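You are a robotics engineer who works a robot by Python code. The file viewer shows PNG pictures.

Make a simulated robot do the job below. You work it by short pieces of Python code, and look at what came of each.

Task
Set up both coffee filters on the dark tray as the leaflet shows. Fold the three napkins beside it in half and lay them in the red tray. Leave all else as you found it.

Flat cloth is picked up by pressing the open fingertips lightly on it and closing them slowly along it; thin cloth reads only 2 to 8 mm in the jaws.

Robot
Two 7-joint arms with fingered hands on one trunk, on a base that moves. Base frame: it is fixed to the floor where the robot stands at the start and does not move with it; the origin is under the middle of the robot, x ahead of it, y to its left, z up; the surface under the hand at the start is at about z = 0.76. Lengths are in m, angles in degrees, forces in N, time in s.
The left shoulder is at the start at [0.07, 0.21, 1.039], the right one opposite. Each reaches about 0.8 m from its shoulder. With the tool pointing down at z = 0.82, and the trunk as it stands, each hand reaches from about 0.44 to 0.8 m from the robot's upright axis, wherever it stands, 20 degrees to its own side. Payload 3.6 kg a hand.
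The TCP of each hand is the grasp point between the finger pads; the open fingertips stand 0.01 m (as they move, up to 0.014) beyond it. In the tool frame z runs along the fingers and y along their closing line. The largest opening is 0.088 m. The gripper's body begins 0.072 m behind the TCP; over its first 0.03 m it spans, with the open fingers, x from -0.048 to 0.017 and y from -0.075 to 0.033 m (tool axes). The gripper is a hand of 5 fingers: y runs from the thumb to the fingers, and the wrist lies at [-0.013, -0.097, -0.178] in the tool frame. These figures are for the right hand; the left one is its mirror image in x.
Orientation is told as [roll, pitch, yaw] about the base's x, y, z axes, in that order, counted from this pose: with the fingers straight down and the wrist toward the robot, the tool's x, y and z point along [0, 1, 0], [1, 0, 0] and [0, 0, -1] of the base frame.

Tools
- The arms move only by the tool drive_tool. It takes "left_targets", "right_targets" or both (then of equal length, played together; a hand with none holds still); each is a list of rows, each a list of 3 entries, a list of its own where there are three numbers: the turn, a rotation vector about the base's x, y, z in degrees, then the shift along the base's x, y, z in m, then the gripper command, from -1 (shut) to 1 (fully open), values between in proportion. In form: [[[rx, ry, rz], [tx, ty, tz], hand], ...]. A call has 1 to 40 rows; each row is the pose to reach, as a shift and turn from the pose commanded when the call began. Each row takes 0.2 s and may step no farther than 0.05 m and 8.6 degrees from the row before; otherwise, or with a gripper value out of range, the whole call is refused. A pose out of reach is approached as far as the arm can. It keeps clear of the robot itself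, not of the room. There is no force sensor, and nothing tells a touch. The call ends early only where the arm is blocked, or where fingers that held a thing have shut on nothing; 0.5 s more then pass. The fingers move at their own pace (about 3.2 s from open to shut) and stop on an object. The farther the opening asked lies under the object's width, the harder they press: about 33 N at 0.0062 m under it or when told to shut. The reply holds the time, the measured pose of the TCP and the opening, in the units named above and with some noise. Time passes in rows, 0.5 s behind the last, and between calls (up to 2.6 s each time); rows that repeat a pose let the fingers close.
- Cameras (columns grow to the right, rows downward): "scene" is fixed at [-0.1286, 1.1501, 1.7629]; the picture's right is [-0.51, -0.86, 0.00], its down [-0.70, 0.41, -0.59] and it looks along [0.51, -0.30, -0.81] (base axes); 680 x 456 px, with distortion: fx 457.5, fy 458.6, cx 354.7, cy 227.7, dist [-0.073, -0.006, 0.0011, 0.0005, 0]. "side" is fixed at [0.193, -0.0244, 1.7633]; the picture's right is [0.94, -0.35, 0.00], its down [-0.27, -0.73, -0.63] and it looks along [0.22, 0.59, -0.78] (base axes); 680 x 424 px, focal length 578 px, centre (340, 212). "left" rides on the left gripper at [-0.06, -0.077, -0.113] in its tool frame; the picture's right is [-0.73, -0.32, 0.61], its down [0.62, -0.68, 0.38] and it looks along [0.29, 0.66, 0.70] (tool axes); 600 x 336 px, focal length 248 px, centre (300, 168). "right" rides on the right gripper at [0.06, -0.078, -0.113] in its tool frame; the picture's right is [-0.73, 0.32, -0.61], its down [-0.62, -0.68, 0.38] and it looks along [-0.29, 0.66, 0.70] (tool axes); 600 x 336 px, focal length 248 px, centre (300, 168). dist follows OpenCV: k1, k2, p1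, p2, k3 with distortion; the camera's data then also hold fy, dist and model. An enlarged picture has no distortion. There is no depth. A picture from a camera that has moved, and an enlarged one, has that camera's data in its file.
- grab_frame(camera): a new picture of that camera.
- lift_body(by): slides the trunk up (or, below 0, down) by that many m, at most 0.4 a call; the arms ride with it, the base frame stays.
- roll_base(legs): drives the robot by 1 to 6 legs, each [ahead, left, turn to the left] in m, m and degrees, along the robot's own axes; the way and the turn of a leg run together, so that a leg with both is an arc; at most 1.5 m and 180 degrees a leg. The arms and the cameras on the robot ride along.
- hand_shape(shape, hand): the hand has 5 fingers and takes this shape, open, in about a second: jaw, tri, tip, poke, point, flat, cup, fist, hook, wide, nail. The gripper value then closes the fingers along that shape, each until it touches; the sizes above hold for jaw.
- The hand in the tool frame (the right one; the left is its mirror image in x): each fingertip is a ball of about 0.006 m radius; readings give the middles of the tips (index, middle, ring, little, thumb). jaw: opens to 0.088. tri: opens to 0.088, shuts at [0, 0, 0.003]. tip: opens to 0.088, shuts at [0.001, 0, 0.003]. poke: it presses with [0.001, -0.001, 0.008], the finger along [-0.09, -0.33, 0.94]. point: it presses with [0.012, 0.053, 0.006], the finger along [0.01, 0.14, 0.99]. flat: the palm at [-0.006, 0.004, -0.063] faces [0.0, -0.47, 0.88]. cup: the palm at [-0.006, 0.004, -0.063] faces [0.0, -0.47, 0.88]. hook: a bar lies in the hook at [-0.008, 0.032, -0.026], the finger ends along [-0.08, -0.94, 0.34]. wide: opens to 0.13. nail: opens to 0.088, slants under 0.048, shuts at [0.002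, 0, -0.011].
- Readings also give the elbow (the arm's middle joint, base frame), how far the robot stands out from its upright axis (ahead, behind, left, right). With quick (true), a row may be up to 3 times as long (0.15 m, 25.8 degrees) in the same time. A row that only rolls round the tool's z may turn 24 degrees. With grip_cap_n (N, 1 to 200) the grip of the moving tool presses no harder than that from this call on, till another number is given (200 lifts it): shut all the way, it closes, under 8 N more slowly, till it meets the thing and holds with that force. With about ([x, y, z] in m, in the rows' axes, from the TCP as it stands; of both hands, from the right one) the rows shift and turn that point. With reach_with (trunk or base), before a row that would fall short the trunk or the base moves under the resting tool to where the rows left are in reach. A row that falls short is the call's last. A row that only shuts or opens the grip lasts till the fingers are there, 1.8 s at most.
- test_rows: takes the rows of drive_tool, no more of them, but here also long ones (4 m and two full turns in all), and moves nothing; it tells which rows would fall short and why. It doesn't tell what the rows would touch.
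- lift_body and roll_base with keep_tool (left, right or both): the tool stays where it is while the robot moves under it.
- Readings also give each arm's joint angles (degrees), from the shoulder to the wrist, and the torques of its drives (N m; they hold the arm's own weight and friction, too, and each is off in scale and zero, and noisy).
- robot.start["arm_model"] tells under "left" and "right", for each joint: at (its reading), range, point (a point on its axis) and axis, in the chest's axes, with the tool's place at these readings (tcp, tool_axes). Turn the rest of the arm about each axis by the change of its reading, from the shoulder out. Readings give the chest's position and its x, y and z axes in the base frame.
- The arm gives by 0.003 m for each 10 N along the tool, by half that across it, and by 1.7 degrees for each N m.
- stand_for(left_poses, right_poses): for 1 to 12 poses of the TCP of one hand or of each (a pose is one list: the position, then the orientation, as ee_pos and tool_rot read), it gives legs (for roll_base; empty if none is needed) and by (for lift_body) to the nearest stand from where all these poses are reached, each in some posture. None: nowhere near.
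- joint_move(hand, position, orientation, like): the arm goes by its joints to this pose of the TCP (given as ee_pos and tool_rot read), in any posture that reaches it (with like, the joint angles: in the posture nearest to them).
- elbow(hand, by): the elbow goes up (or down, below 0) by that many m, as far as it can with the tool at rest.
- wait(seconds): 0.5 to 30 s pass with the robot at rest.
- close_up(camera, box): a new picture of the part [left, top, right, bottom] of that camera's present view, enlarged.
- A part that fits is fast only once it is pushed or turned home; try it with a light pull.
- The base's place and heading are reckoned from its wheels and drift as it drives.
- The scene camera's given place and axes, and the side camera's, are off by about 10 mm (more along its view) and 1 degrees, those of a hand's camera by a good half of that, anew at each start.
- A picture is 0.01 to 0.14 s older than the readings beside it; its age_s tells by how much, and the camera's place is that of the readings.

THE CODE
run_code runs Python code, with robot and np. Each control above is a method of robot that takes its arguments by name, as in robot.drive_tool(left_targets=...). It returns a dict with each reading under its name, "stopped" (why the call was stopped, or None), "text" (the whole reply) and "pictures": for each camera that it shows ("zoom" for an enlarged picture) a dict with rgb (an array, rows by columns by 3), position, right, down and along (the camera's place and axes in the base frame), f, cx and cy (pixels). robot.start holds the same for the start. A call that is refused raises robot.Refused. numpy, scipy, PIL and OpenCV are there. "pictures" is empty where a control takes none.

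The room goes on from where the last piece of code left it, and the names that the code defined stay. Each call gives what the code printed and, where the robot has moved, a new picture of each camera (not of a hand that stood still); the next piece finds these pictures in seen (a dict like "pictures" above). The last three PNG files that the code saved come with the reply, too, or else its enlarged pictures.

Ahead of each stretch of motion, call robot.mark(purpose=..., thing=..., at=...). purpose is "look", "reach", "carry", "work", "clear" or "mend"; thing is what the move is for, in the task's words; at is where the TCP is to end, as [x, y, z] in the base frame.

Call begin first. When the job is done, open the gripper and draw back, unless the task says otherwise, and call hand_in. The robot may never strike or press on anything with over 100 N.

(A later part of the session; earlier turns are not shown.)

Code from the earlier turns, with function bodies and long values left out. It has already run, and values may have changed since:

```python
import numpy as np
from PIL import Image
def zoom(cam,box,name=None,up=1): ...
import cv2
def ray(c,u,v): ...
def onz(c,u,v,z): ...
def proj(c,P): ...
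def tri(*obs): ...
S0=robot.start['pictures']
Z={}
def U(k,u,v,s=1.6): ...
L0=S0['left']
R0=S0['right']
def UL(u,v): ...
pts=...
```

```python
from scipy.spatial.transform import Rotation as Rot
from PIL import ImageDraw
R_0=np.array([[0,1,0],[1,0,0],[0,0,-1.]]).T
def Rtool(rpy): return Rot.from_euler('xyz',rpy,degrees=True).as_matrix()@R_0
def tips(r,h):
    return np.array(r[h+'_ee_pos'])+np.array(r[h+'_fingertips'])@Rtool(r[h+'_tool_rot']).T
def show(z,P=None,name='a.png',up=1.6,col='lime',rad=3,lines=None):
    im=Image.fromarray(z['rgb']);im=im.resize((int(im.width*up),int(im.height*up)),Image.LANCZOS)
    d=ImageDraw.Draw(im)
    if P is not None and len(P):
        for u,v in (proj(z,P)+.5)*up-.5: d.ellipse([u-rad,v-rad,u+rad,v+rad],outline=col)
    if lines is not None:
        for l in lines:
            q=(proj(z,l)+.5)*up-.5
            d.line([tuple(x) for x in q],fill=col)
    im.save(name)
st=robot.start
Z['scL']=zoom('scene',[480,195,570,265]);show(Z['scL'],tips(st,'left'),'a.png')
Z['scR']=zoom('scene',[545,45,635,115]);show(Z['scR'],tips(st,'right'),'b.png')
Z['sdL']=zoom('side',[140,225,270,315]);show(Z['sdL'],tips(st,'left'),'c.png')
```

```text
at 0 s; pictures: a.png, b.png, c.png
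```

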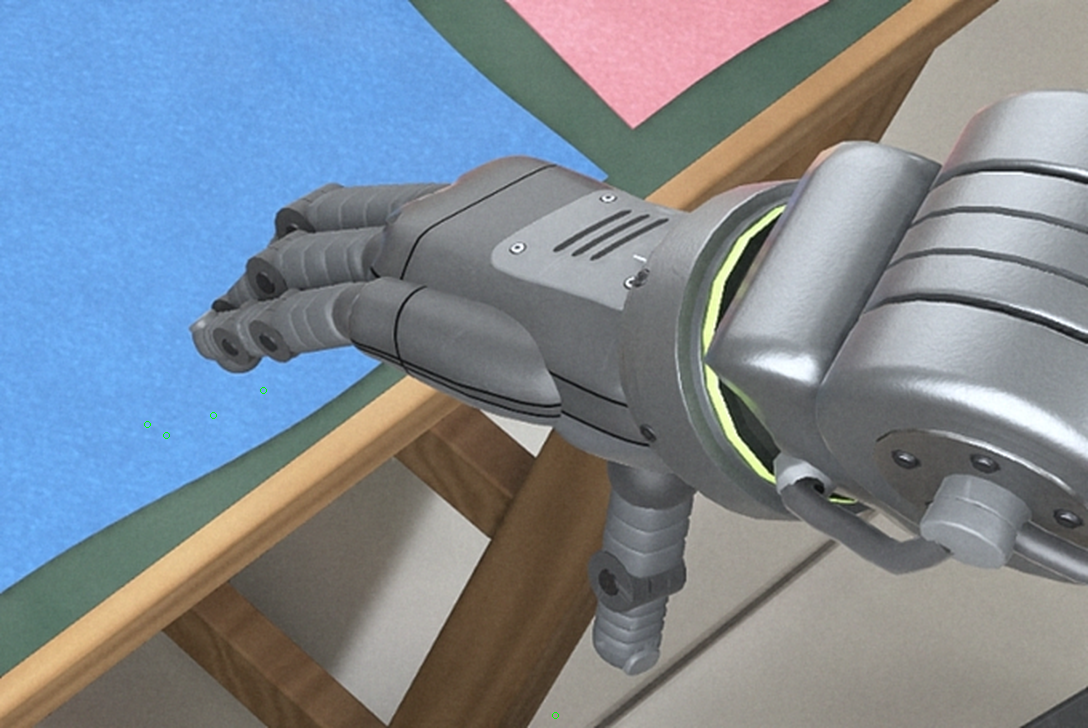

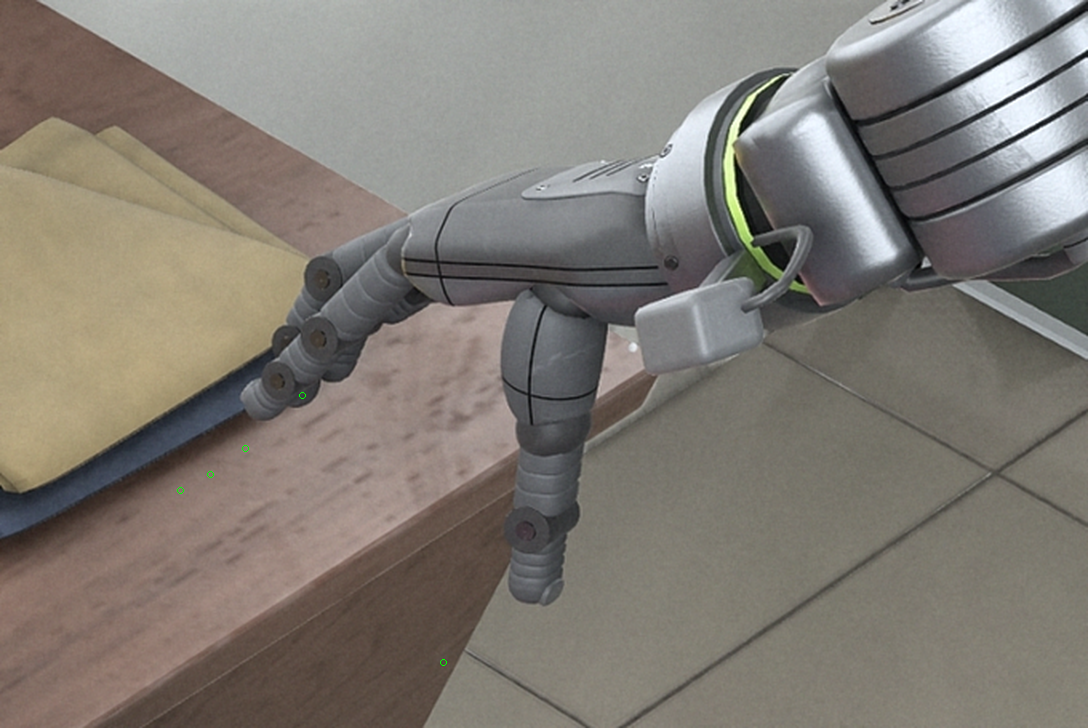

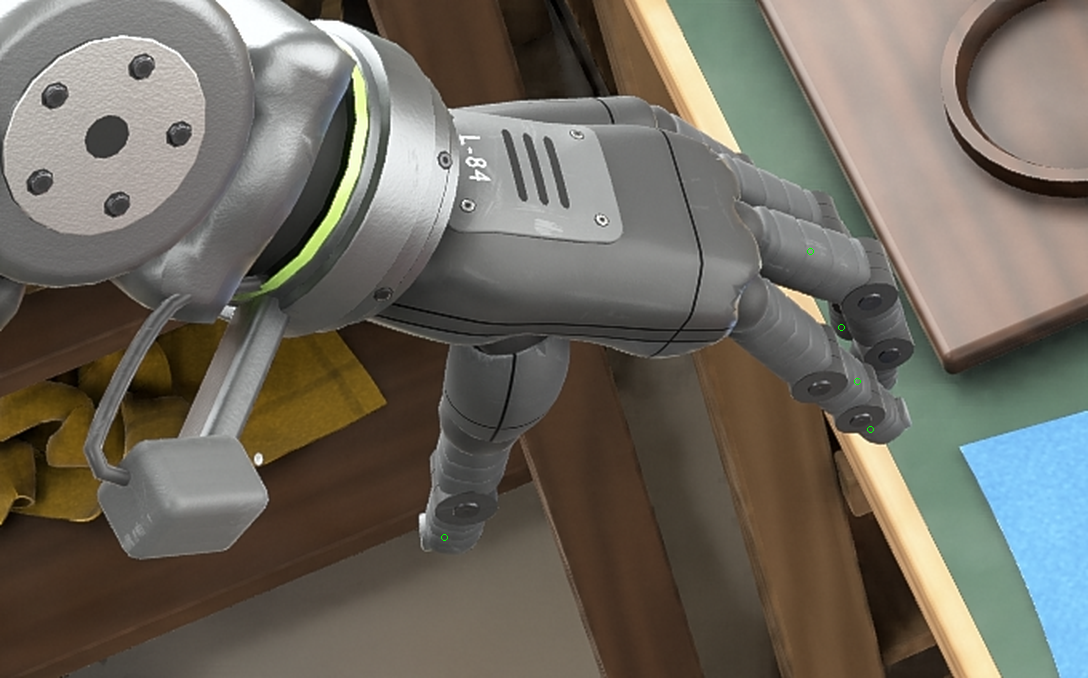

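```python
from scipy.optimize import least_squares
for k in Z: Z[k]['cam']='scene' if k.startswith('sc') else 'side'
L0['cam']='left';R0['cam']='right';S0['scene']['cam']='scene';S0['side']['cam']='side'
def corr(c,p):
    # p: rotation (camera axes, rad) and shift (camera axes)
    A=np.stack([c['right'],c['down'],c['along']],1)
    u,_,vt=np.linalg.svd(A);A=u@vt
    B=A@Rot.from_rotvec(p[:3]).as_matrix()
    d=dict(c);d['position']=np.array(c['position'])+A@p[3:6];d['right'],d['down'],d['along']=B.T
    return d
tl=tips(st,'left');tr=tips(st,'right')
anch=[(U('scL',625,651),tl[4],.7),(U('scR',534,583),tr[4],.7),(U('scR',262,400),tr[0],.7),(U('sdL',452,531),tl[4],.7),(U('sdL',884,423),tl[0],.7)]
cams=['scene','side','left','right']
flat=['y_mp','y_pp','y_pm','y_mm','p_pp','p_pm','p_mp','b_pm','b_mp','b_mm']
keys=list(pts)
def BA(pts,anch,extra=None):
    keys=list(pts)
    x0=np.concatenate([np.zeros(24),[0.765]]+[tri(*pts[k])[0] for k in keys])
    def res(x):
        cp={c:x[6*i:6*i+6] for i,c in enumerate(cams)};zt=x[24];P=dict(zip(keys,x[25:].reshape(-1,3)))
        r=[]
        for c in cams:
            s=1 if c in('scene','side') else .6
            r+=list(cp[c][:3]/np.radians(.7*s))+list(cp[c][3:]/(np.array([.007,.007,.014])*s))
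        cache={}
        def cc(c):
            if id(c) not in cache: cache[id(c)]=corr(c,cp[c['cam']])
            return cache[id(c)]
        for k in keys:
            for c,u,v in pts[k]:
                base={'scene':457.5,'side':578.2}.get(c['cam'],248.3)
                r+=list((proj(cc(c),P[k])[0]-[u,v])*base/c['f']/(.3 if c['cam'] in('scene','side') else .7))
            if k in flat: r.append((P[k][2]-zt-0.001)/.001)
        for (c,u,v),p,s in anch:
            base={'scene':457.5,'side':578.2}.get(c['cam'],248.3)
            r+=list((proj(cc(c),p)[0]-[u,v])*base/c['f']/s)
        for a,b in [('dt_pm','dt_mp'),('dt_mm','dt_pp'),('dt_pm','dt_pp'),('bd_mm','bd_pp'),('cupA_top','cupB_top'),('gch_top','rch_top'),('rt_mp','rt_pm'),('rpr_top','gpr_top')]:
            r.append((P[a][2]-P[b][2])/.001)
        return np.array(r)
    s=least_squares(res,x0,loss='soft_l1')
    x=s.x
    return {c:x[6*i:6*i+6] for i,c in enumerate(cams)},x[24],dict(zip(keys,x[25:].reshape(-1,3))),s
CP,ZT,PT,s=BA(pts,anch)
print(s.cost,ZT)
for c in cams: print(c,np.degrees(CP[c][:3]),CP[c][3:])
for k in PT: print(k,PT[k])
cov=np.linalg.inv(s.jac.T@s.jac);print(np.sqrt(np.diag(cov))[24:31])
for (c,u,v),p,_ in anch: print(proj(corr(c,CP[c['cam']]),p)[0]-[u,v])
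```

```text
25.040257960312186 0.7655870063602175
scene [-0.8599 -0.3641 -0.3887] [-0.0028  0.0037  0.0133]
side [-0.0033 -0.2473 -0.2647] [-0.0004  0.0016  0.0103]
left [-0.1591 -0.3653 -0.0213] [-0.0032 -0.0031  0.0025]
right [0.1393 0.278  0.3066] [ 0.0021 -0.0062 -0.0004]
y_mp [0.5588 0.3785 0.7665]
y_pp [0.8039 0.4059 0.7658]
y_pm [0.8277 0.1584 0.7669]
y_mm [0.5847 0.1307 0.7662]
p_pp [0.5343 0.3713 0.7668]
p_pm [0.5593 0.1231 0.7666]
p_mp [0.289  0.3441 0.7667]
b_pm [0.5244 0.3897 0.7665]
b_mp [0.2549 0.6087 0.7669]
b_mm [0.2808 0.3618 0.7667]
b_pp [0.4962 0.6302 0.7774]
dt_pm [0.3931 0.6484 0.7752]
dt_mm [0.2585 0.6303 0.7749]
dt_mp [0.2253 0.8827 0.775 ]
dt_pp [0.3597 0.9006 0.775 ]
bd_mm [0.4277 0.6266 0.7734]
bd_pp [0.5661 1.0813 0.7736]
glid_top [0.6381 1.2441 0.7905]
rlid_top [0.3894 1.0294 0.8006]
rpr_top [0.541  1.2167 0.8074]
gpr_top [0.2838 1.0618 0.8075]
cupA_top [0.4692 0.6865 0.848 ]
cupB_top [0.5668 0.6992 0.8482]
gch_top [0.445  0.8725 0.8291]
rch_top [0.5431 0.8851 0.8293]
gs_c [0.4574 0.7797 0.7838]
rs_c [0.5545 0.7921 0.7853]
ringR [0.3172 0.7045 0.783 ]
ringL [0.3014 0.8263 0.7837]
rt_mp [0.5252 0.5904 0.7948]
rt_mm [0.5451 0.4092 0.7912]
rt_pm [0.8433 0.4427 0.795 ]
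[0.0024 0.0026 0.0015 0.0025 0.0043 0.002  0.0026]
[-1.6379 -3.3958]
[-2.671  -3.0569]
[0.1939 1.3693]
[-0.1755 -0.2425]
[-1.5093  0.7129]
at 0 s; pictures: none, as the robot has not moved
```

```python
def C(c,cam=None):
    cam=cam or c['cam']; d=corr(c,CP[cam]); d['cam']=cam; return d
def topview(c,z,x0,x1,y0,y1,res,name=None,grid=.1,P=None):
    xs=np.arange(x1,x0,-res);ys=np.arange(y1,y0,-res)
    X,Y=np.meshgrid(xs,ys,indexing='ij')
    q=proj(c,np.stack([X.ravel(),Y.ravel(),np.full(X.size,z)],1)).astype(np.float32).reshape(X.shape+(2,))
    im=cv2.remap(c['rgb'],q[...,0],q[...,1],cv2.INTER_CUBIC)
    if name is None: return im
    im=Image.fromarray(im);d=ImageDraw.Draw(im,'RGBA')
    if grid:
      for x in np.arange(np.ceil(x0/grid)*grid,x1,grid):
        v=(x1-x)/res;d.line([0,v,im.width,v],fill=(255,255,255,70));d.text((2,v),'%.2f'%x,fill='cyan')
      for y in np.arange(np.ceil(y0/grid)*grid,y1,grid):
        u=(y1-y)/res;d.line([u,0,u,im.height],fill=(255,255,255,70));d.text((u,2),'%.2f'%y,fill='cyan')
    if P is not None:
        for p in P:
            u=(y1-p[1])/res;v=(x1-p[0])/res;d.ellipse([u-3,v-3,u+3,v+3],outline='lime')
    im.save(name)
topview(C(S0['scene']),ZT,-.4,1.05,-.2,1.6,.0015,'a.png')
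topview(C(S0['scene']),0,-.6,1.0,-.6,1.2,.0018,'b.png')
zoom('scene',[380,200,680,456],'c.png',1.6);
```

```text
at 0 s; pictures: a.png, b.png, c.png
```

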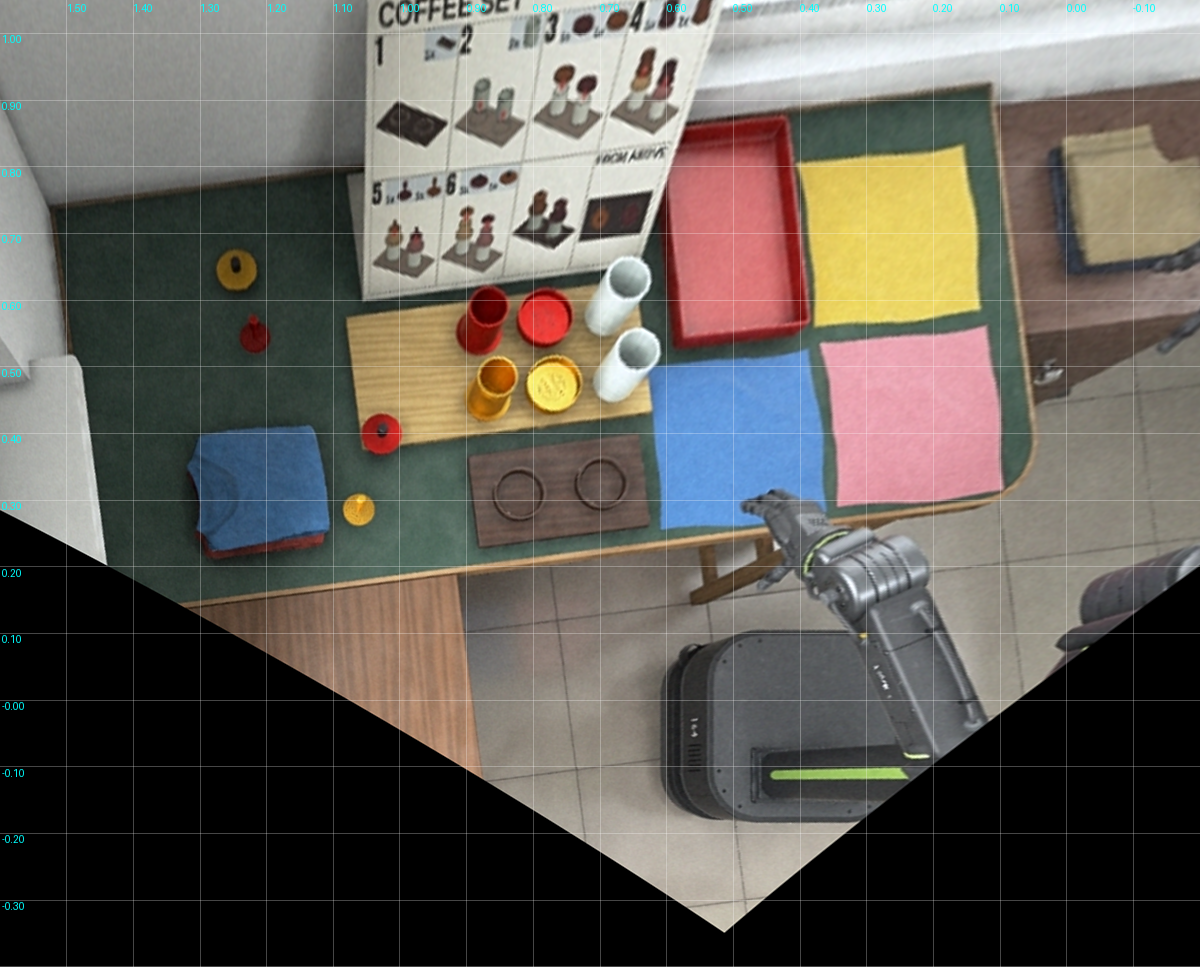

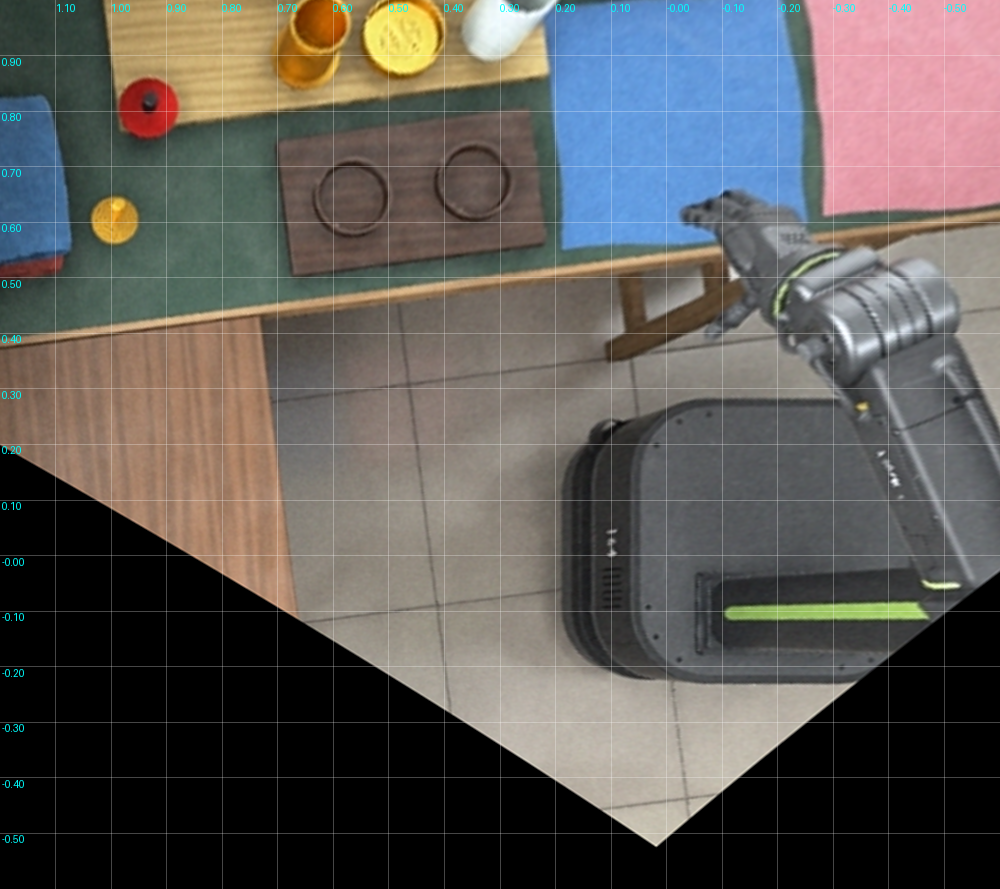

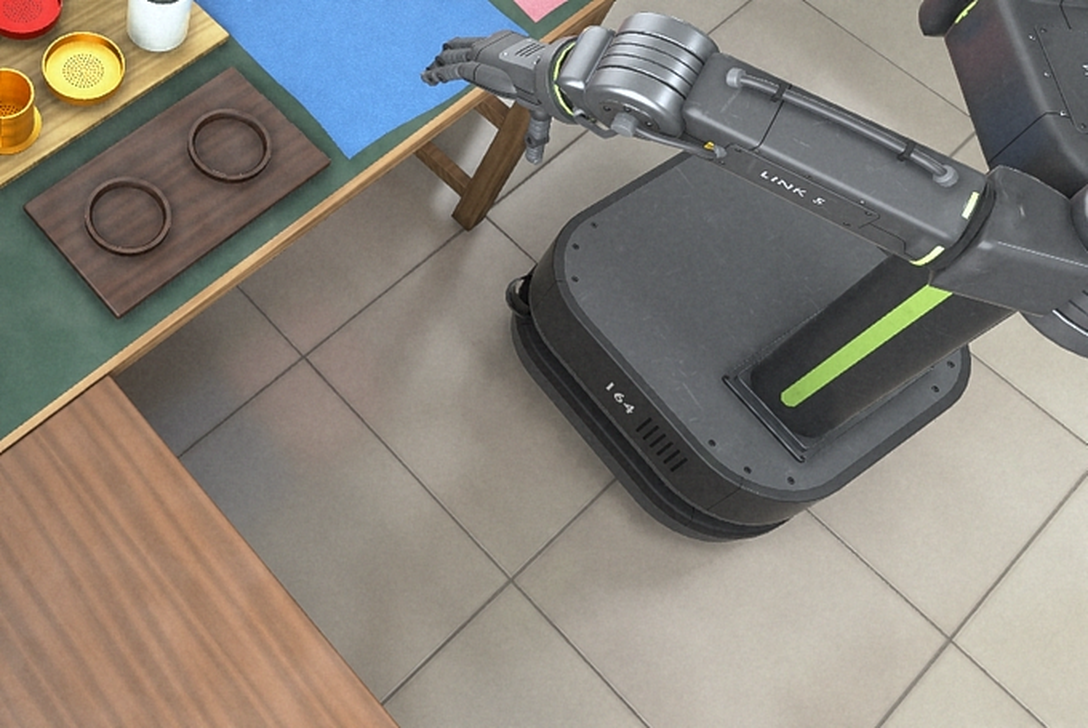

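```python
AM=robot.start['arm_model']
def rod(a,t):
    K=np.array([[0,-a[2],a[1]],[a[2],0,-a[0]],[-a[1],a[0],0]]);return np.eye(3)+np.sin(t)*K+(1-np.cos(t))*K@K
ARM={}
for h in('left','right'):
    m=AM[h];ax=np.array(m['axis']);ax/=np.linalg.norm(ax,axis=1)[:,None]
    T=np.array(m['tool_axes']).T;u,_,vt=np.linalg.svd(T)
    ARM[h]=dict(at=np.array(m['at']),rng=np.array(m['range']),pt=np.array(m['point']),ax=ax,tcp=np.array(m['tcp']),T=u@vt)
def fk(h,q):
    a=ARM[h];R=np.eye(3);t=np.zeros(3);P=[];A=[]
    for i in range(7):
        P.append(R@a['pt'][i]+t);A.append(R@a['ax'][i])
        r=rod(a['ax'][i],np.radians(q[i]-a['at'][i]))
        t=t+R@(a['pt'][i]-r@a['pt'][i]);R=R@r
    return R@a['tcp']+t,R@a['T'],np.array(P),np.array(A)
def ik(h,p,R,q0,margin=4,it=80):
    a=ARM[h];q=np.array(q0,float);lo=a['rng'][:,0]+margin;hi=a['rng'][:,1]-margin
    q=np.clip(q,lo,hi)
    for _ in range(it):
        pp,RR,P,A=fk(h,q)
        e=np.concatenate([p-pp,.2*Rot.from_matrix(R@RR.T).as_rotvec()])
        if np.linalg.norm(e)<3e-4: break
        J=np.concatenate([np.cross(A,pp-P),.2*A],1).T
        for _2 in range(3):
            dq=J.T@np.linalg.solve(J@J.T+4e-4*np.eye(6),e)
            bad=((q<=lo+1e-6)&(dq<0))|((q>=hi-1e-6)&(dq>0))
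            if not bad.any(): break
            J[:,bad]=0
        dq=np.degrees(dq);dq*=min(1,15/max(1e-9,np.abs(dq).max()))
        q=np.clip(q+dq,lo,hi)
    return q,np.linalg.norm(e)
def Rz(d): return rod(np.array([0,0,1.]),np.radians(d))
def toolR(yaw,tilt=0,roll=0): return Rtool([roll,-tilt,yaw])  # tilt>0: fingers point forward
def inchest(B,p,R):
    r=Rz(B[2]);return r.T@(np.array(p)-[B[0],B[1],B[3]]),r.T@R
print(toolR(0,20))
for h in ARM:
    P=fk(h,ARM[h]['at'])[2];print(np.linalg.norm(P[3]-P[1]),np.linalg.norm(P[5]-P[3]),np.linalg.norm(P[6]-P[5]), fk(h,np.zeros(7))[2])
print(robot.stand_for(left_poses=[[0.638,1.244,0.785,0,0,40],[0.317,0.7045,0.93,0,0,0],[0.301,0.826,0.93,0,0,0]]))
Z['under']=zoom('side',[0,150,300,424],'a.png',1.6)
z=zoom('left',[300,0,600,336],'b.png',1.6)
```

```text
[[ 0.      0.9397  0.342 ]
 [ 1.      0.      0.    ]
 [ 0.      0.342  -0.9397]]
0.3082250638737869 0.29264943191470577 0.05498054201260661 [[ 0.069   0.1405  0.0005]
 [ 0.069   0.2084  0.0006]
 [ 0.069   0.2085 -0.0914]
 [ 0.0983  0.209  -0.3062]
 [ 0.0694  0.2091 -0.3995]
 [ 0.0696  0.2094 -0.5974]
 [ 0.0697  0.2096 -0.6524]]
0.3081709265975621 0.2927263226974985 0.05498099671704759 [[ 0.069  -0.1442  0.    ]
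 [ 0.0689 -0.2121 -0.0001]
 [ 0.0691 -0.212  -0.0921]
 [ 0.0984 -0.2116 -0.3068]
 [ 0.0693 -0.2115 -0.4001]
 [ 0.0696 -0.2112 -0.5982]
 [ 0.0696 -0.2111 -0.6531]]
{'stopped': None, 'text': 'legs: [[0.0, 0.675, 0.0], [0.0, 0.0, -15.0]]\nby: -0.2', 'legs': [[0.0, 0.675, 0.0], [0.0, 0.0, -15.0]], 'by': -0.2, 'pictures': {}}
at 0 s; pictures: scene, side, a.png, b.png
```

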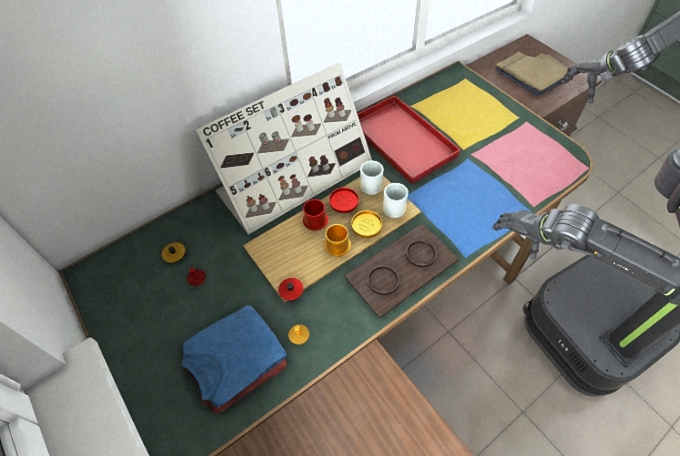

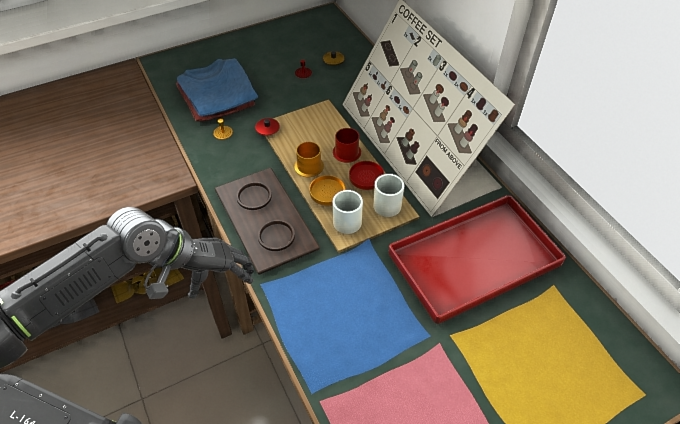

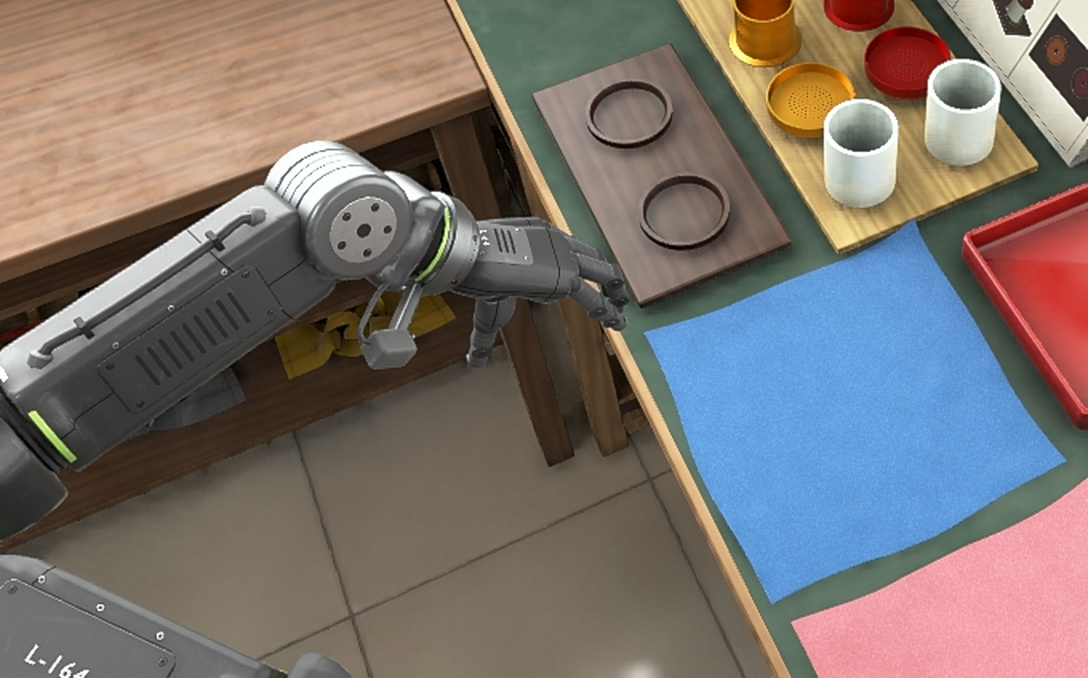

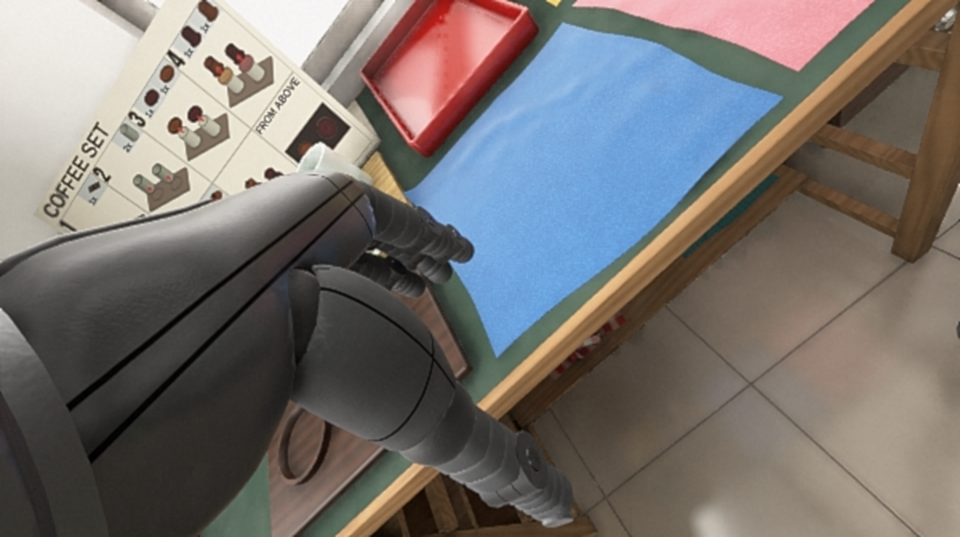

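```python
Z['under']['cam']='side'
def W(k,u,v,z,s=1.6):
    c,u,v=U(k,u,v,s);return onz(C(c),u,v,z)
print('wood leg',W('under',550,466,0),W('under',574,459,0))
print('green leg',W('under',604,456,0),W('under',627,447,0))
print('wood edge',W('under',484,90,.765),W('under',0,255,.765))
print('wood corner', tri((C(S0['scene']),378,340),(C(Z['under']),484/1.6,90/1.6)))
for zz in(.1,.15,.2,.25): print('shelf edge',zz,W('under',500,342,zz),W('under',0,548,zz))
print('green edge',W('under',447,0,.765),W('under',778,678,.765))
print('leg2',onz(C(L0),1140/2,327/2,0),onz(C(L0),1115/2,317/2,0))
# leaflet corners
Z['lf1']=zoom('scene',[190,55,380,240]);Z['lf1']['cam']='scene'
Z['lf2']=zoom('side',[335,0,525,220]);Z['lf2']['cam']='side'
for n,a,b in[('tl',(124,186),(283,-3)),('tr',(476,23),(503,202)),('bl',(254,440),(171,203))]:
    print(n,tri((C(Z['lf1']),*a),(C(Z['lf2']),*b)))
print('br',onz(C(Z['lf2']),345,417,ZT))
```

```text
wood leg [0.128  0.9379 0.    ] [0.1606 0.9369 0.    ]
green leg [0.1995 0.9273 0.    ] [0.2319 0.9296 0.    ]
wood edge [0.1845 0.9127 0.765 ] [-0.2333  0.8695  0.765 ]
wood corner (array([0.1843, 0.9131, 0.7638]), [0.00047421649084452135, 0.00047421649084446416])
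shelf edge 0.1 [0.1095 1.085  0.1   ] [-0.5198  1.0063  0.1   ]
shelf edge 0.15 [0.112  1.0516 0.15  ] [-0.4982  0.9753  0.15  ]
shelf edge 0.2 [0.1146 1.0182 0.2   ] [-0.4766  0.9443  0.2   ]
shelf edge 0.25 [0.1172 0.9848 0.25  ] [-0.455   0.9133  0.25  ]
green edge [0.1737 1.0407 0.765 ] [0.2682 0.3107 0.765 ]
leg2 [0.3484 0.1116 0.    ] [0.3783 0.119  0.    ]
tl (array([0.7426, 1.0748, 1.0262]), [0.0004972352224857453, 0.0004972352224859558])
tr (array([0.7977, 0.6632, 1.0251]), [0.00016704174729464242, 0.00016704174729437193])
bl (array([0.5953, 1.0553, 0.769 ]), [0.001751358423563176, 0.0017513584235631795])
br [0.6533 0.6471 0.7656]
at 0 s; pictures: 027_zoom.png, 028_zoom.png
```

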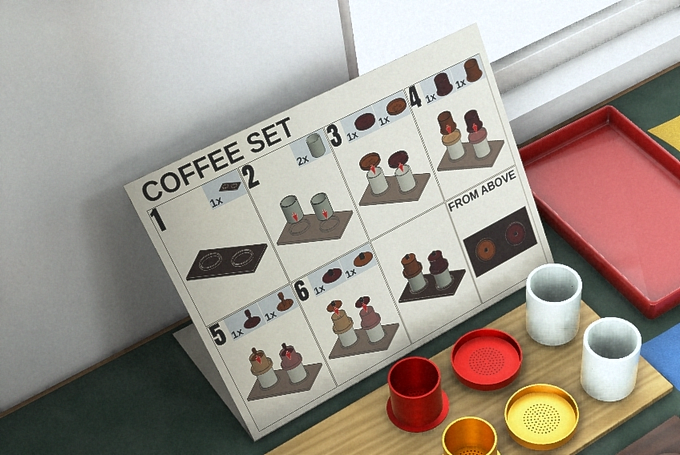

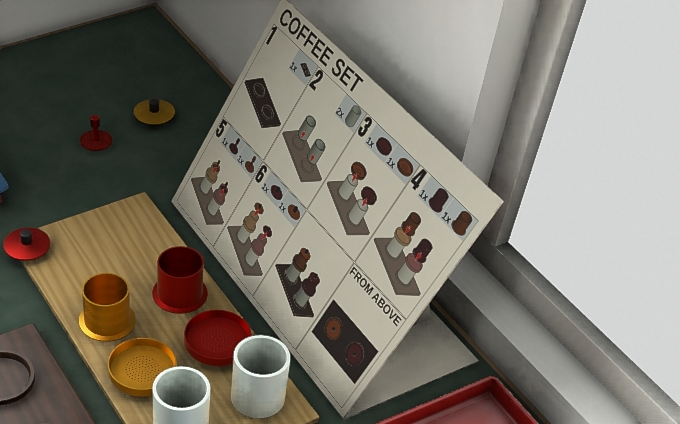

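```python
def zat(cam,P,half=0.06,name=None,up=1.6,full=None):
    full=full or (S0[cam] if cam in('scene','side') else None)
    c=C(full,cam);u,v=proj(c,P)[0]
    hw=half*c['f']/np.dot(np.array(P)-c['position'],c['along'])
    H,Wd=full['rgb'].shape[:2]
    hw=max(hw,H/12);hx=hw*Wd/H
    u=np.clip(u,hx,Wd-hx);v=np.clip(v,hw,H-hw)
    z=zoom(cam,[u-hx,v-hw,u+hx,v+hw],name,up);z['cam']=cam;return z
def circ(c,r,n=60,z=None):
    t=np.linspace(0,2*np.pi,n+1);return np.stack([c[0]+r*np.cos(t),c[1]+r*np.sin(t),np.full(n+1,c[2] if z is None else z)],1)
from scipy.ndimage import map_coordinates,gaussian_filter
def fitcirc(views,c0,r0,win=.0025,fixz=False,fixr=False,arc=None,iters=3,verbose=False):
    # views: corrected cameras with rgb; edge = strongest colour step along the normal; arc: fn(view,angles)->mask
    x=np.array([*c0,r0],float)
    for it in range(iters):
        obs=[]
        for c in views:
            im=gaussian_filter(c['rgb'].astype(float),(.8,.8,0))
            t=np.linspace(0,2*np.pi,90,endpoint=False)
            tv=np.arctan2(c['position'][1]-x[1],c['position'][0]-x[0])
            if arc is not None: t=t[arc(np.cos(t-tv))]
            w=win/(1+it*.6);ss=np.linspace(-w,w,41)
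            for a in t:
                Pn=np.stack([x[0]+(x[3]+ss)*np.cos(a),x[1]+(x[3]+ss)*np.sin(a),np.full(41,x[2])],1)
                q=proj(c,Pn)
                if q.min()<1 or q[:,0].max()>im.shape[1]-2 or q[:,1].max()>im.shape[0]-2: continue
                pr=np.stack([map_coordinates(im[...,k],[q[:,1],q[:,0]],order=1) for k in range(3)],1)
                g=np.linalg.norm(pr[4:]-pr[:-4],axis=1);j=g.argmax()
                if 0<j<len(g)-1: obs.append(ray(c,*q[j+2]))
        O=np.array([o for o,d in obs]);D=np.array([d for o,d in obs]);xx=x.copy()
        def f(y):
            P=O+D*((y[2]-O[:,2])/D[:,2])[:,None]
            return np.concatenate([np.hypot(P[:,0]-y[0],P[:,1]-y[1])-y[3],[(y[2]-c0[2])*(30 if fixz else .01),(y[3]-r0)*(30 if fixr else .01)]])/.0002
        s=least_squares(f,x,loss='cauchy',x_scale=.001);x=s.x
    return x,float(np.median(np.abs(s.fun)))*.2,len(obs)
V={}
for n,P in dict(cups=[.52,.69,.81],sau=[.505,.785,.785],ch=[.495,.88,.8],ring=[.31,.765,.78],near=[.335,1.045,.78],far=[.59,1.23,.78]).items():
    V[n]=[C(zat(cam,P,.1)) for cam in('scene','side')]
far=lambda c:c<.15;near=lambda c:c>-.1
F={}
for n,v,c0,r0,arc in[('cupA','cups',PT['cupA_top'],.031,far),('cupB','cups',PT['cupB_top'],.031,far),
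  ('cupAi','cups',PT['cupA_top'],.027,near),('cupBi','cups',PT['cupB_top'],.027,near),
  ('gs','sau',[.4574,.7797,.795],.041,far),('rs','sau',[.5545,.7921,.795],.041,far),
  ('gch','ch',PT['gch_top'],.028,far),('rch','ch',PT['rch_top'],.028,far),
  ('gfl','ch',[.445,.8725,.776],.034,near),('rfl','ch',[.5431,.8851,.776],.034,near),
  ('ringR','ring',PT['ringR'],.039,far),('ringL','ring',PT['ringL'],.039,far),
  ('ringRi','ring',PT['ringR'],.035,near),('ringLi','ring',PT['ringL'],.035,near),
  ('gpr','near',[.2838,1.0618,.768],.024,None),('rlid','near',[.3894,1.0294,.781],.03,None),
  ('rpr','far',[.541,1.2167,.768],.024,None),('glid','far',[.638,1.244,.771],.03,None)]:
    F[n]=fitcirc(V[v],c0,r0,arc=arc,win=.003);print(n,F[n])
def sheet(vs,lines,name,up=1):
    ims=[]
    for v in vs:
        show(v,None,'tmp.png',up,lines=lines);ims.append(Image.open('tmp.png').copy())
    w=ims[0].width;h=max(i.height for i in ims);n=len(ims)
    im=Image.new('RGB',(w*min(2,n),h*((n+1)//2)))
    for i,m in enumerate(ims): im.paste(m,(w*(i%2),h*(i//2)))
    im.save(name)
    import os;os.remove('tmp.png')
ln=[circ(f[0][:3],f[0][3]) for f in F.values()]
sheet(V['cups']+V['sau'],ln,'a.png');sheet(V['ch']+V['ring'],ln,'b.png');sheet(V['near']+V['far'],ln,'c.png')
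```

```text
cupA (array([0.4692, 0.6864, 0.8484, 0.0306]), 0.0661692234504678, 99)
cupB (array([0.5672, 0.6989, 0.8483, 0.0307]), 0.07740496994272303, 99)
cupAi (array([0.4692, 0.6864, 0.8483, 0.0265]), 0.07611082413693654, 95)
cupBi (array([0.5673, 0.6989, 0.8484, 0.0266]), 0.06938217121309209, 93)
gs (array([0.4571, 0.7794, 0.7938, 0.0393]), 0.10998009147073634, 76)
rs (array([0.5551, 0.7919, 0.7931, 0.0397]), 0.18887548841003965, 78)
gch (array([0.4449, 0.8727, 0.8292, 0.0256]), 0.09905513334427032, 100)
rch (array([0.5416, 0.8845, 0.8308, 0.0265]), 0.16152082562338743, 91)
gfl (array([0.445 , 0.8725, 0.7775, 0.0338]), 0.14016204815207184, 96)
rfl (array([0.543 , 0.8851, 0.7761, 0.0339]), 0.15021006337084117, 94)
ringR (array([0.3171, 0.7047, 0.7847, 0.0386]), 0.14675942154084715, 97)
ringL (array([0.3013, 0.8263, 0.7847, 0.0387]), 0.19892770892025735, 97)
ringRi (array([0.3172, 0.7047, 0.7844, 0.0344]), 0.14199075777737713, 96)
ringLi (array([0.3015, 0.8263, 0.7844, 0.0343]), 0.16493230114715193, 96)
gpr (array([0.2833, 1.0619, 0.7684, 0.0233]), 0.21271700691487264, 178)
rlid (array([0.3895, 1.0299, 0.7828, 0.0296]), 0.17041149009660272, 180)
rpr (array([0.5411, 1.2173, 0.7681, 0.0233]), 0.20005454066592332, 177)
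glid (array([0.6386, 1.2448, 0.7729, 0.0296]), 0.21726135878382885, 180)
at 0 s; pictures: a.png, b.png, c.png
```

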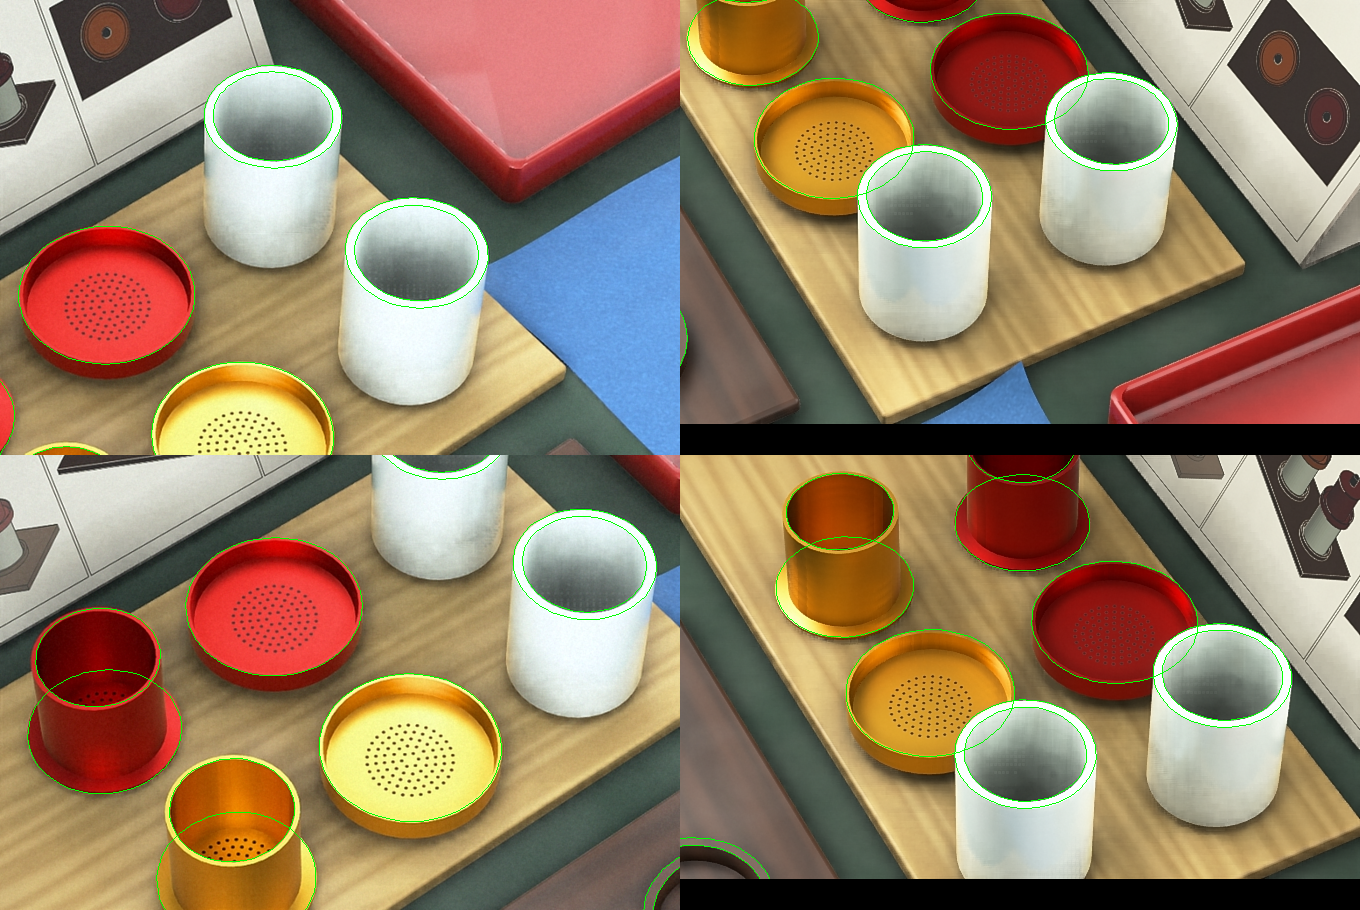

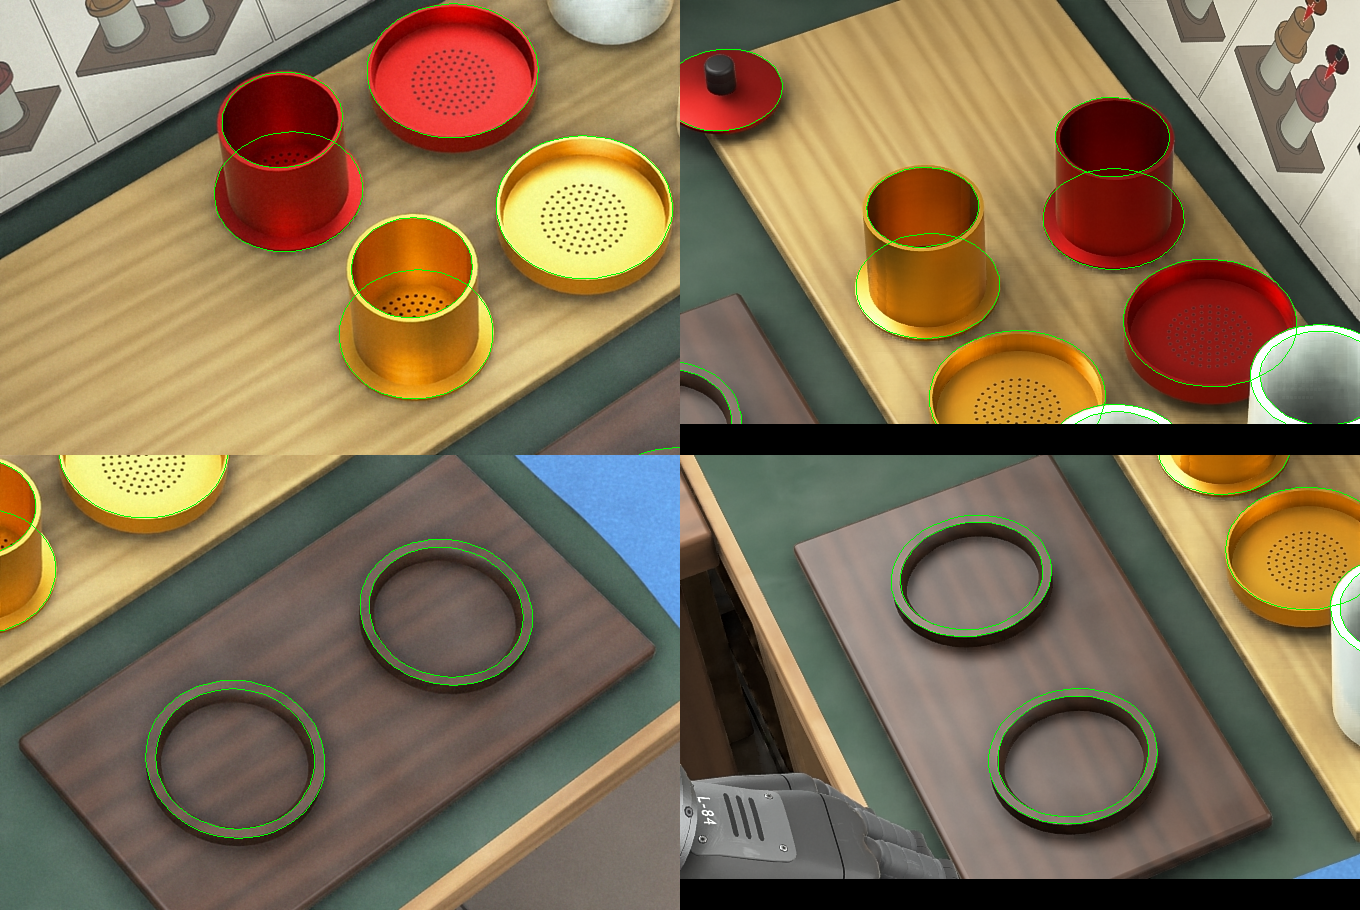

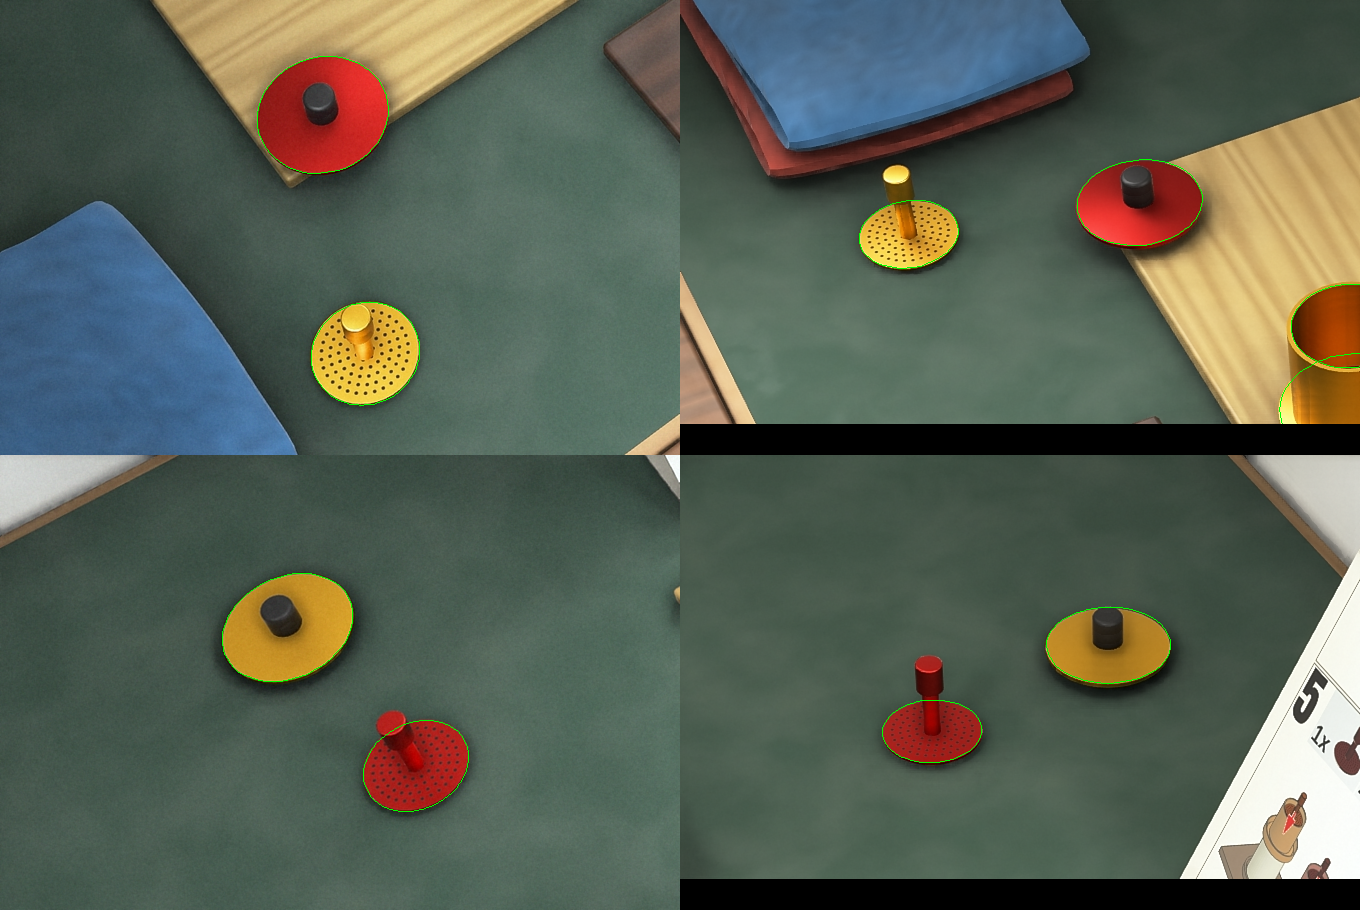

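```python
import time
OB=dict(cupA=[.4692,.6864,.835],cupB=[.5672,.6989,.835],gs=[.4572,.7795,.79],rs=[.555,.792,.79],gch=[.445,.8726,.818],rch=[.543,.885,.818],
 gpr=[.2835,1.0619,.803],rpr=[.541,1.217,.803],rlid=[.3895,1.0297,.797],glid=[.6384,1.2445,.787],
 Rlo=[.3172,.7047,.835],Rhi=[.3172,.7047,.97],Llo=[.3014,.8263,.835],Lhi=[.3014,.8263,.97])
def arm_ik_all(h,p,R,seeds):
    out=[]
    for s in seeds:
        q,e=ik(h,p,R,s,it=40)
        if e<1e-3: out.append(q)
    return out
seeds={'left':[ARM['left']['at'],np.array([129,3.8,114,104,94,66,78.]),np.array([60,60,-60,90,60,0,0.])]}
print(fk('left',seeds['left'][1])[:2])
def best(h,B,p,yaws,tilt=0):
    r=[]
    for y in yaws:
        pp,R=inchest(B,p,toolR(y,tilt))
        qs=arm_ik_all(h,pp,R,seeds[h][:1]+seeds[h][2:])
        if qs: r.append(y)
    return r
t=time.time()
for B in[(0,.62,0,1.04),(0,.64,-10,1.1),(0.0,.62,7,1.15)]:
    print(B)
    for k,p in OB.items(): print('  ',k,best('left',B,p,range(-105,91,15)))
print(time.time()-t)
```

```text
(array([ 0.4387,  0.5012, -0.1224]), array([[-0.0874,  0.9962,  0.002 ],
       [ 0.9943,  0.0873, -0.0619],
       [-0.0619, -0.0034, -0.9981]]))
(0, 0.62, 0, 1.04)
   cupA [-105, -90, -75, -60, -45, -30, -15, 0, 15, 30, 45, 60, 75]
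   cupB [-105, -90, -75, -60, -45, -30, -15, 0, 15, 30, 45, 60]
   gs [-105, -90, -75, -60, -45, -30, -15, 0, 15, 30, 45, 60, 75, 90]
   rs [-105, -90, -75, -60, -45, -30, -15, 0, 15, 30, 45, 60, 75]
   gch [-105, -90, -75, -60, -45, -30, -15, 0, 15, 30, 45]
   rch [-105, -90, -75, -60, -45, -30, -15, 0, 15, 30, 45, 60, 75]
   gpr [-105, -90, -75, -60, -45, -30, -15, 0]
   rpr [-30, -15, 0, 15, 30, 45, 60, 75, 90]
   rlid [-90, -75, -60, -45, -30, -15, 0, 15, 30, 60, 75, 90]
   glid []
   Rlo [-105, -90, 60, 75]
   Rhi [-105, -90, -75, 45]
   Llo [-105, -90]
   Lhi [-105, -90, -75]
(0, 0.64, -10, 1.1)
   cupA [-105, -90, -75, -60, -45, -30, -15, 0, 15, 30, 45, 60, 75]
   cupB [-105, -90, -75, -60, -45, -30, -15, 0, 15, 30, 45, 60]
   gs [-105, -90, -75, -60, -45, -30, -15, 0, 15, 30]
   rs [-105, -90, -75, -60, -45, -30, -15, 0, 15, 30, 45, 60, 75]
   gch [-105, -90, -75, -60, -45, -30, -15, 0, 15]
   rch [-105, -90, -75, -60, -45, -30, -15, 0, 15, 30, 45, 60]
   gpr [-105, -90, -75, -60, -45, -30, -15, 0, 15]
   rpr [-30, -15, 0, 15, 30, 45, 60, 75, 90]
   rlid [-105, -90, -75, -60, -45, -30, -15, 0, 15, 30, 45, 60, 75, 90]
   glid [30, 45, 60]
   Rlo [-105]
   Rhi []
   Llo [-105]
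   Lhi []
(0.0, 0.62, 7, 1.15)
   cupA [-105, -90, -75, -60, -45, -30, -15, 0, 15, 30, 45, 60, 75, 90]
   cupB [-105, -90, -75, -60, -45, -30, -15, 0, 15, 30, 45, 60, 75]
   gs [-105, -90, -75, -60, -45, -30, -15, 0, 15, 30, 45, 60, 75, 90]
   rs [-105, -90, -75, -60, -45, -30, -15, 0, 15, 30, 45, 60, 75, 90]
   gch [-105, -90, -75, -60, -45, -30, -15, 0, 15, 30, 45, 60, 75, 90]
   rch [-105, -90, -75, -60, -45, -30, -15, 0, 15, 30, 45, 60, 75, 90]
   gpr [-105, -90, -75, -60, -45, -30, -15, 0, 15, 30, 45, 60]
   rpr [0, 15, 30, 45, 60, 75, 90]
   rlid [-105, -90, -75, -60, -45, -30, -15, 0, 15, 30, 45, 60, 75]
   glid []
   Rlo [-105, -90, -75, -60, -45, 15]
   Rhi [-105, -90, -75, 45, 60, 75]
   Llo [-105, -90, -75, -60]
   Lhi [-105, -90, -75]
5.7946484088897705
at 0 s; pictures: none, as the robot has not moved
```

```python
LAST=dict(robot.start)
CMD={h:(np.array(st[h+'_ee_pos']),Rtool(st[h+'_tool_rot'])) for h in('left','right')}
def rowsof(h,poses,g=1):
    p0,R0_=CMD[h]
    return [[np.degrees(Rot.from_matrix(R@R0_.T).as_rotvec()).tolist(),(np.array(p)-p0).tolist(),g] for p,R in poses]
def vtest(h,B,poses):
    cp=np.array(LAST['chest position']);hd=LAST['robot x, y, heading'][2]
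    ps=[]
    for p,R in poses:
        pp,RR=inchest(B,p,R);ps.append((Rz(hd)@pp+cp,Rz(hd)@RR))
    try: return robot.test_rows(**{h+'_targets':rowsof(h,ps)})
    except robot.Refused as e: return {'text':'REFUSED '+str(e)}
def pz(k,z): return [OB[k][0],OB[k][1],z]
B=(0.0,.63,7,1.12)
r=vtest('left',B,[([.33,.95,.97],toolR(-50)),(pz('cupA',.93),toolR(-60)),(pz('cupA',.835),toolR(-60)),(pz('cupA',.9),toolR(-60)),(pz('Rlo',.9),toolR(-90)),(pz('Rlo',.835),toolR(-90)),(pz('Rlo',.98),toolR(-90)),(pz('Llo',.98),toolR(-90)),(pz('Llo',.835),toolR(-90))])
print(r)
```

```text
{'stopped': None, 'text': 'left hand would fall short: row 2, 3, 4, 5, 6, 7, 8 (row 2: the arm would meet the other arm; short by 0.063 m and 2.0 degrees; another posture of the arm reaches the last pose; with reach_with the robot looks for a place from which the rows are in reach)\nleft fingertips at the last pose, as now bent (base frame): [[0.313, 0.11, 0.753], [0.326, 0.108, 0.752], [0.34, 0.106, 0.755], [0.353, 0.106, 0.771], [0.33, 0.208, 0.754]]', 'left hand would fall short': 'row 2, 3, 4, 5, 6, 7, 8 (row 2: the arm would meet the other arm; short by 0.063 m and 2.0 degrees; another posture of the arm reaches the last pose; with reach_with the robot looks for a place from which the rows are in reach)', 'left fingertips at the last pose, as now bent (base frame)': [[0.313, 0.11, 0.753], [0.326, 0.108, 0.752], [0.34, 0.106, 0.755], [0.353, 0.106, 0.771], [0.33, 0.208, 0.754]], 'pictures': {}}
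at 0 s; pictures: scene, side
```

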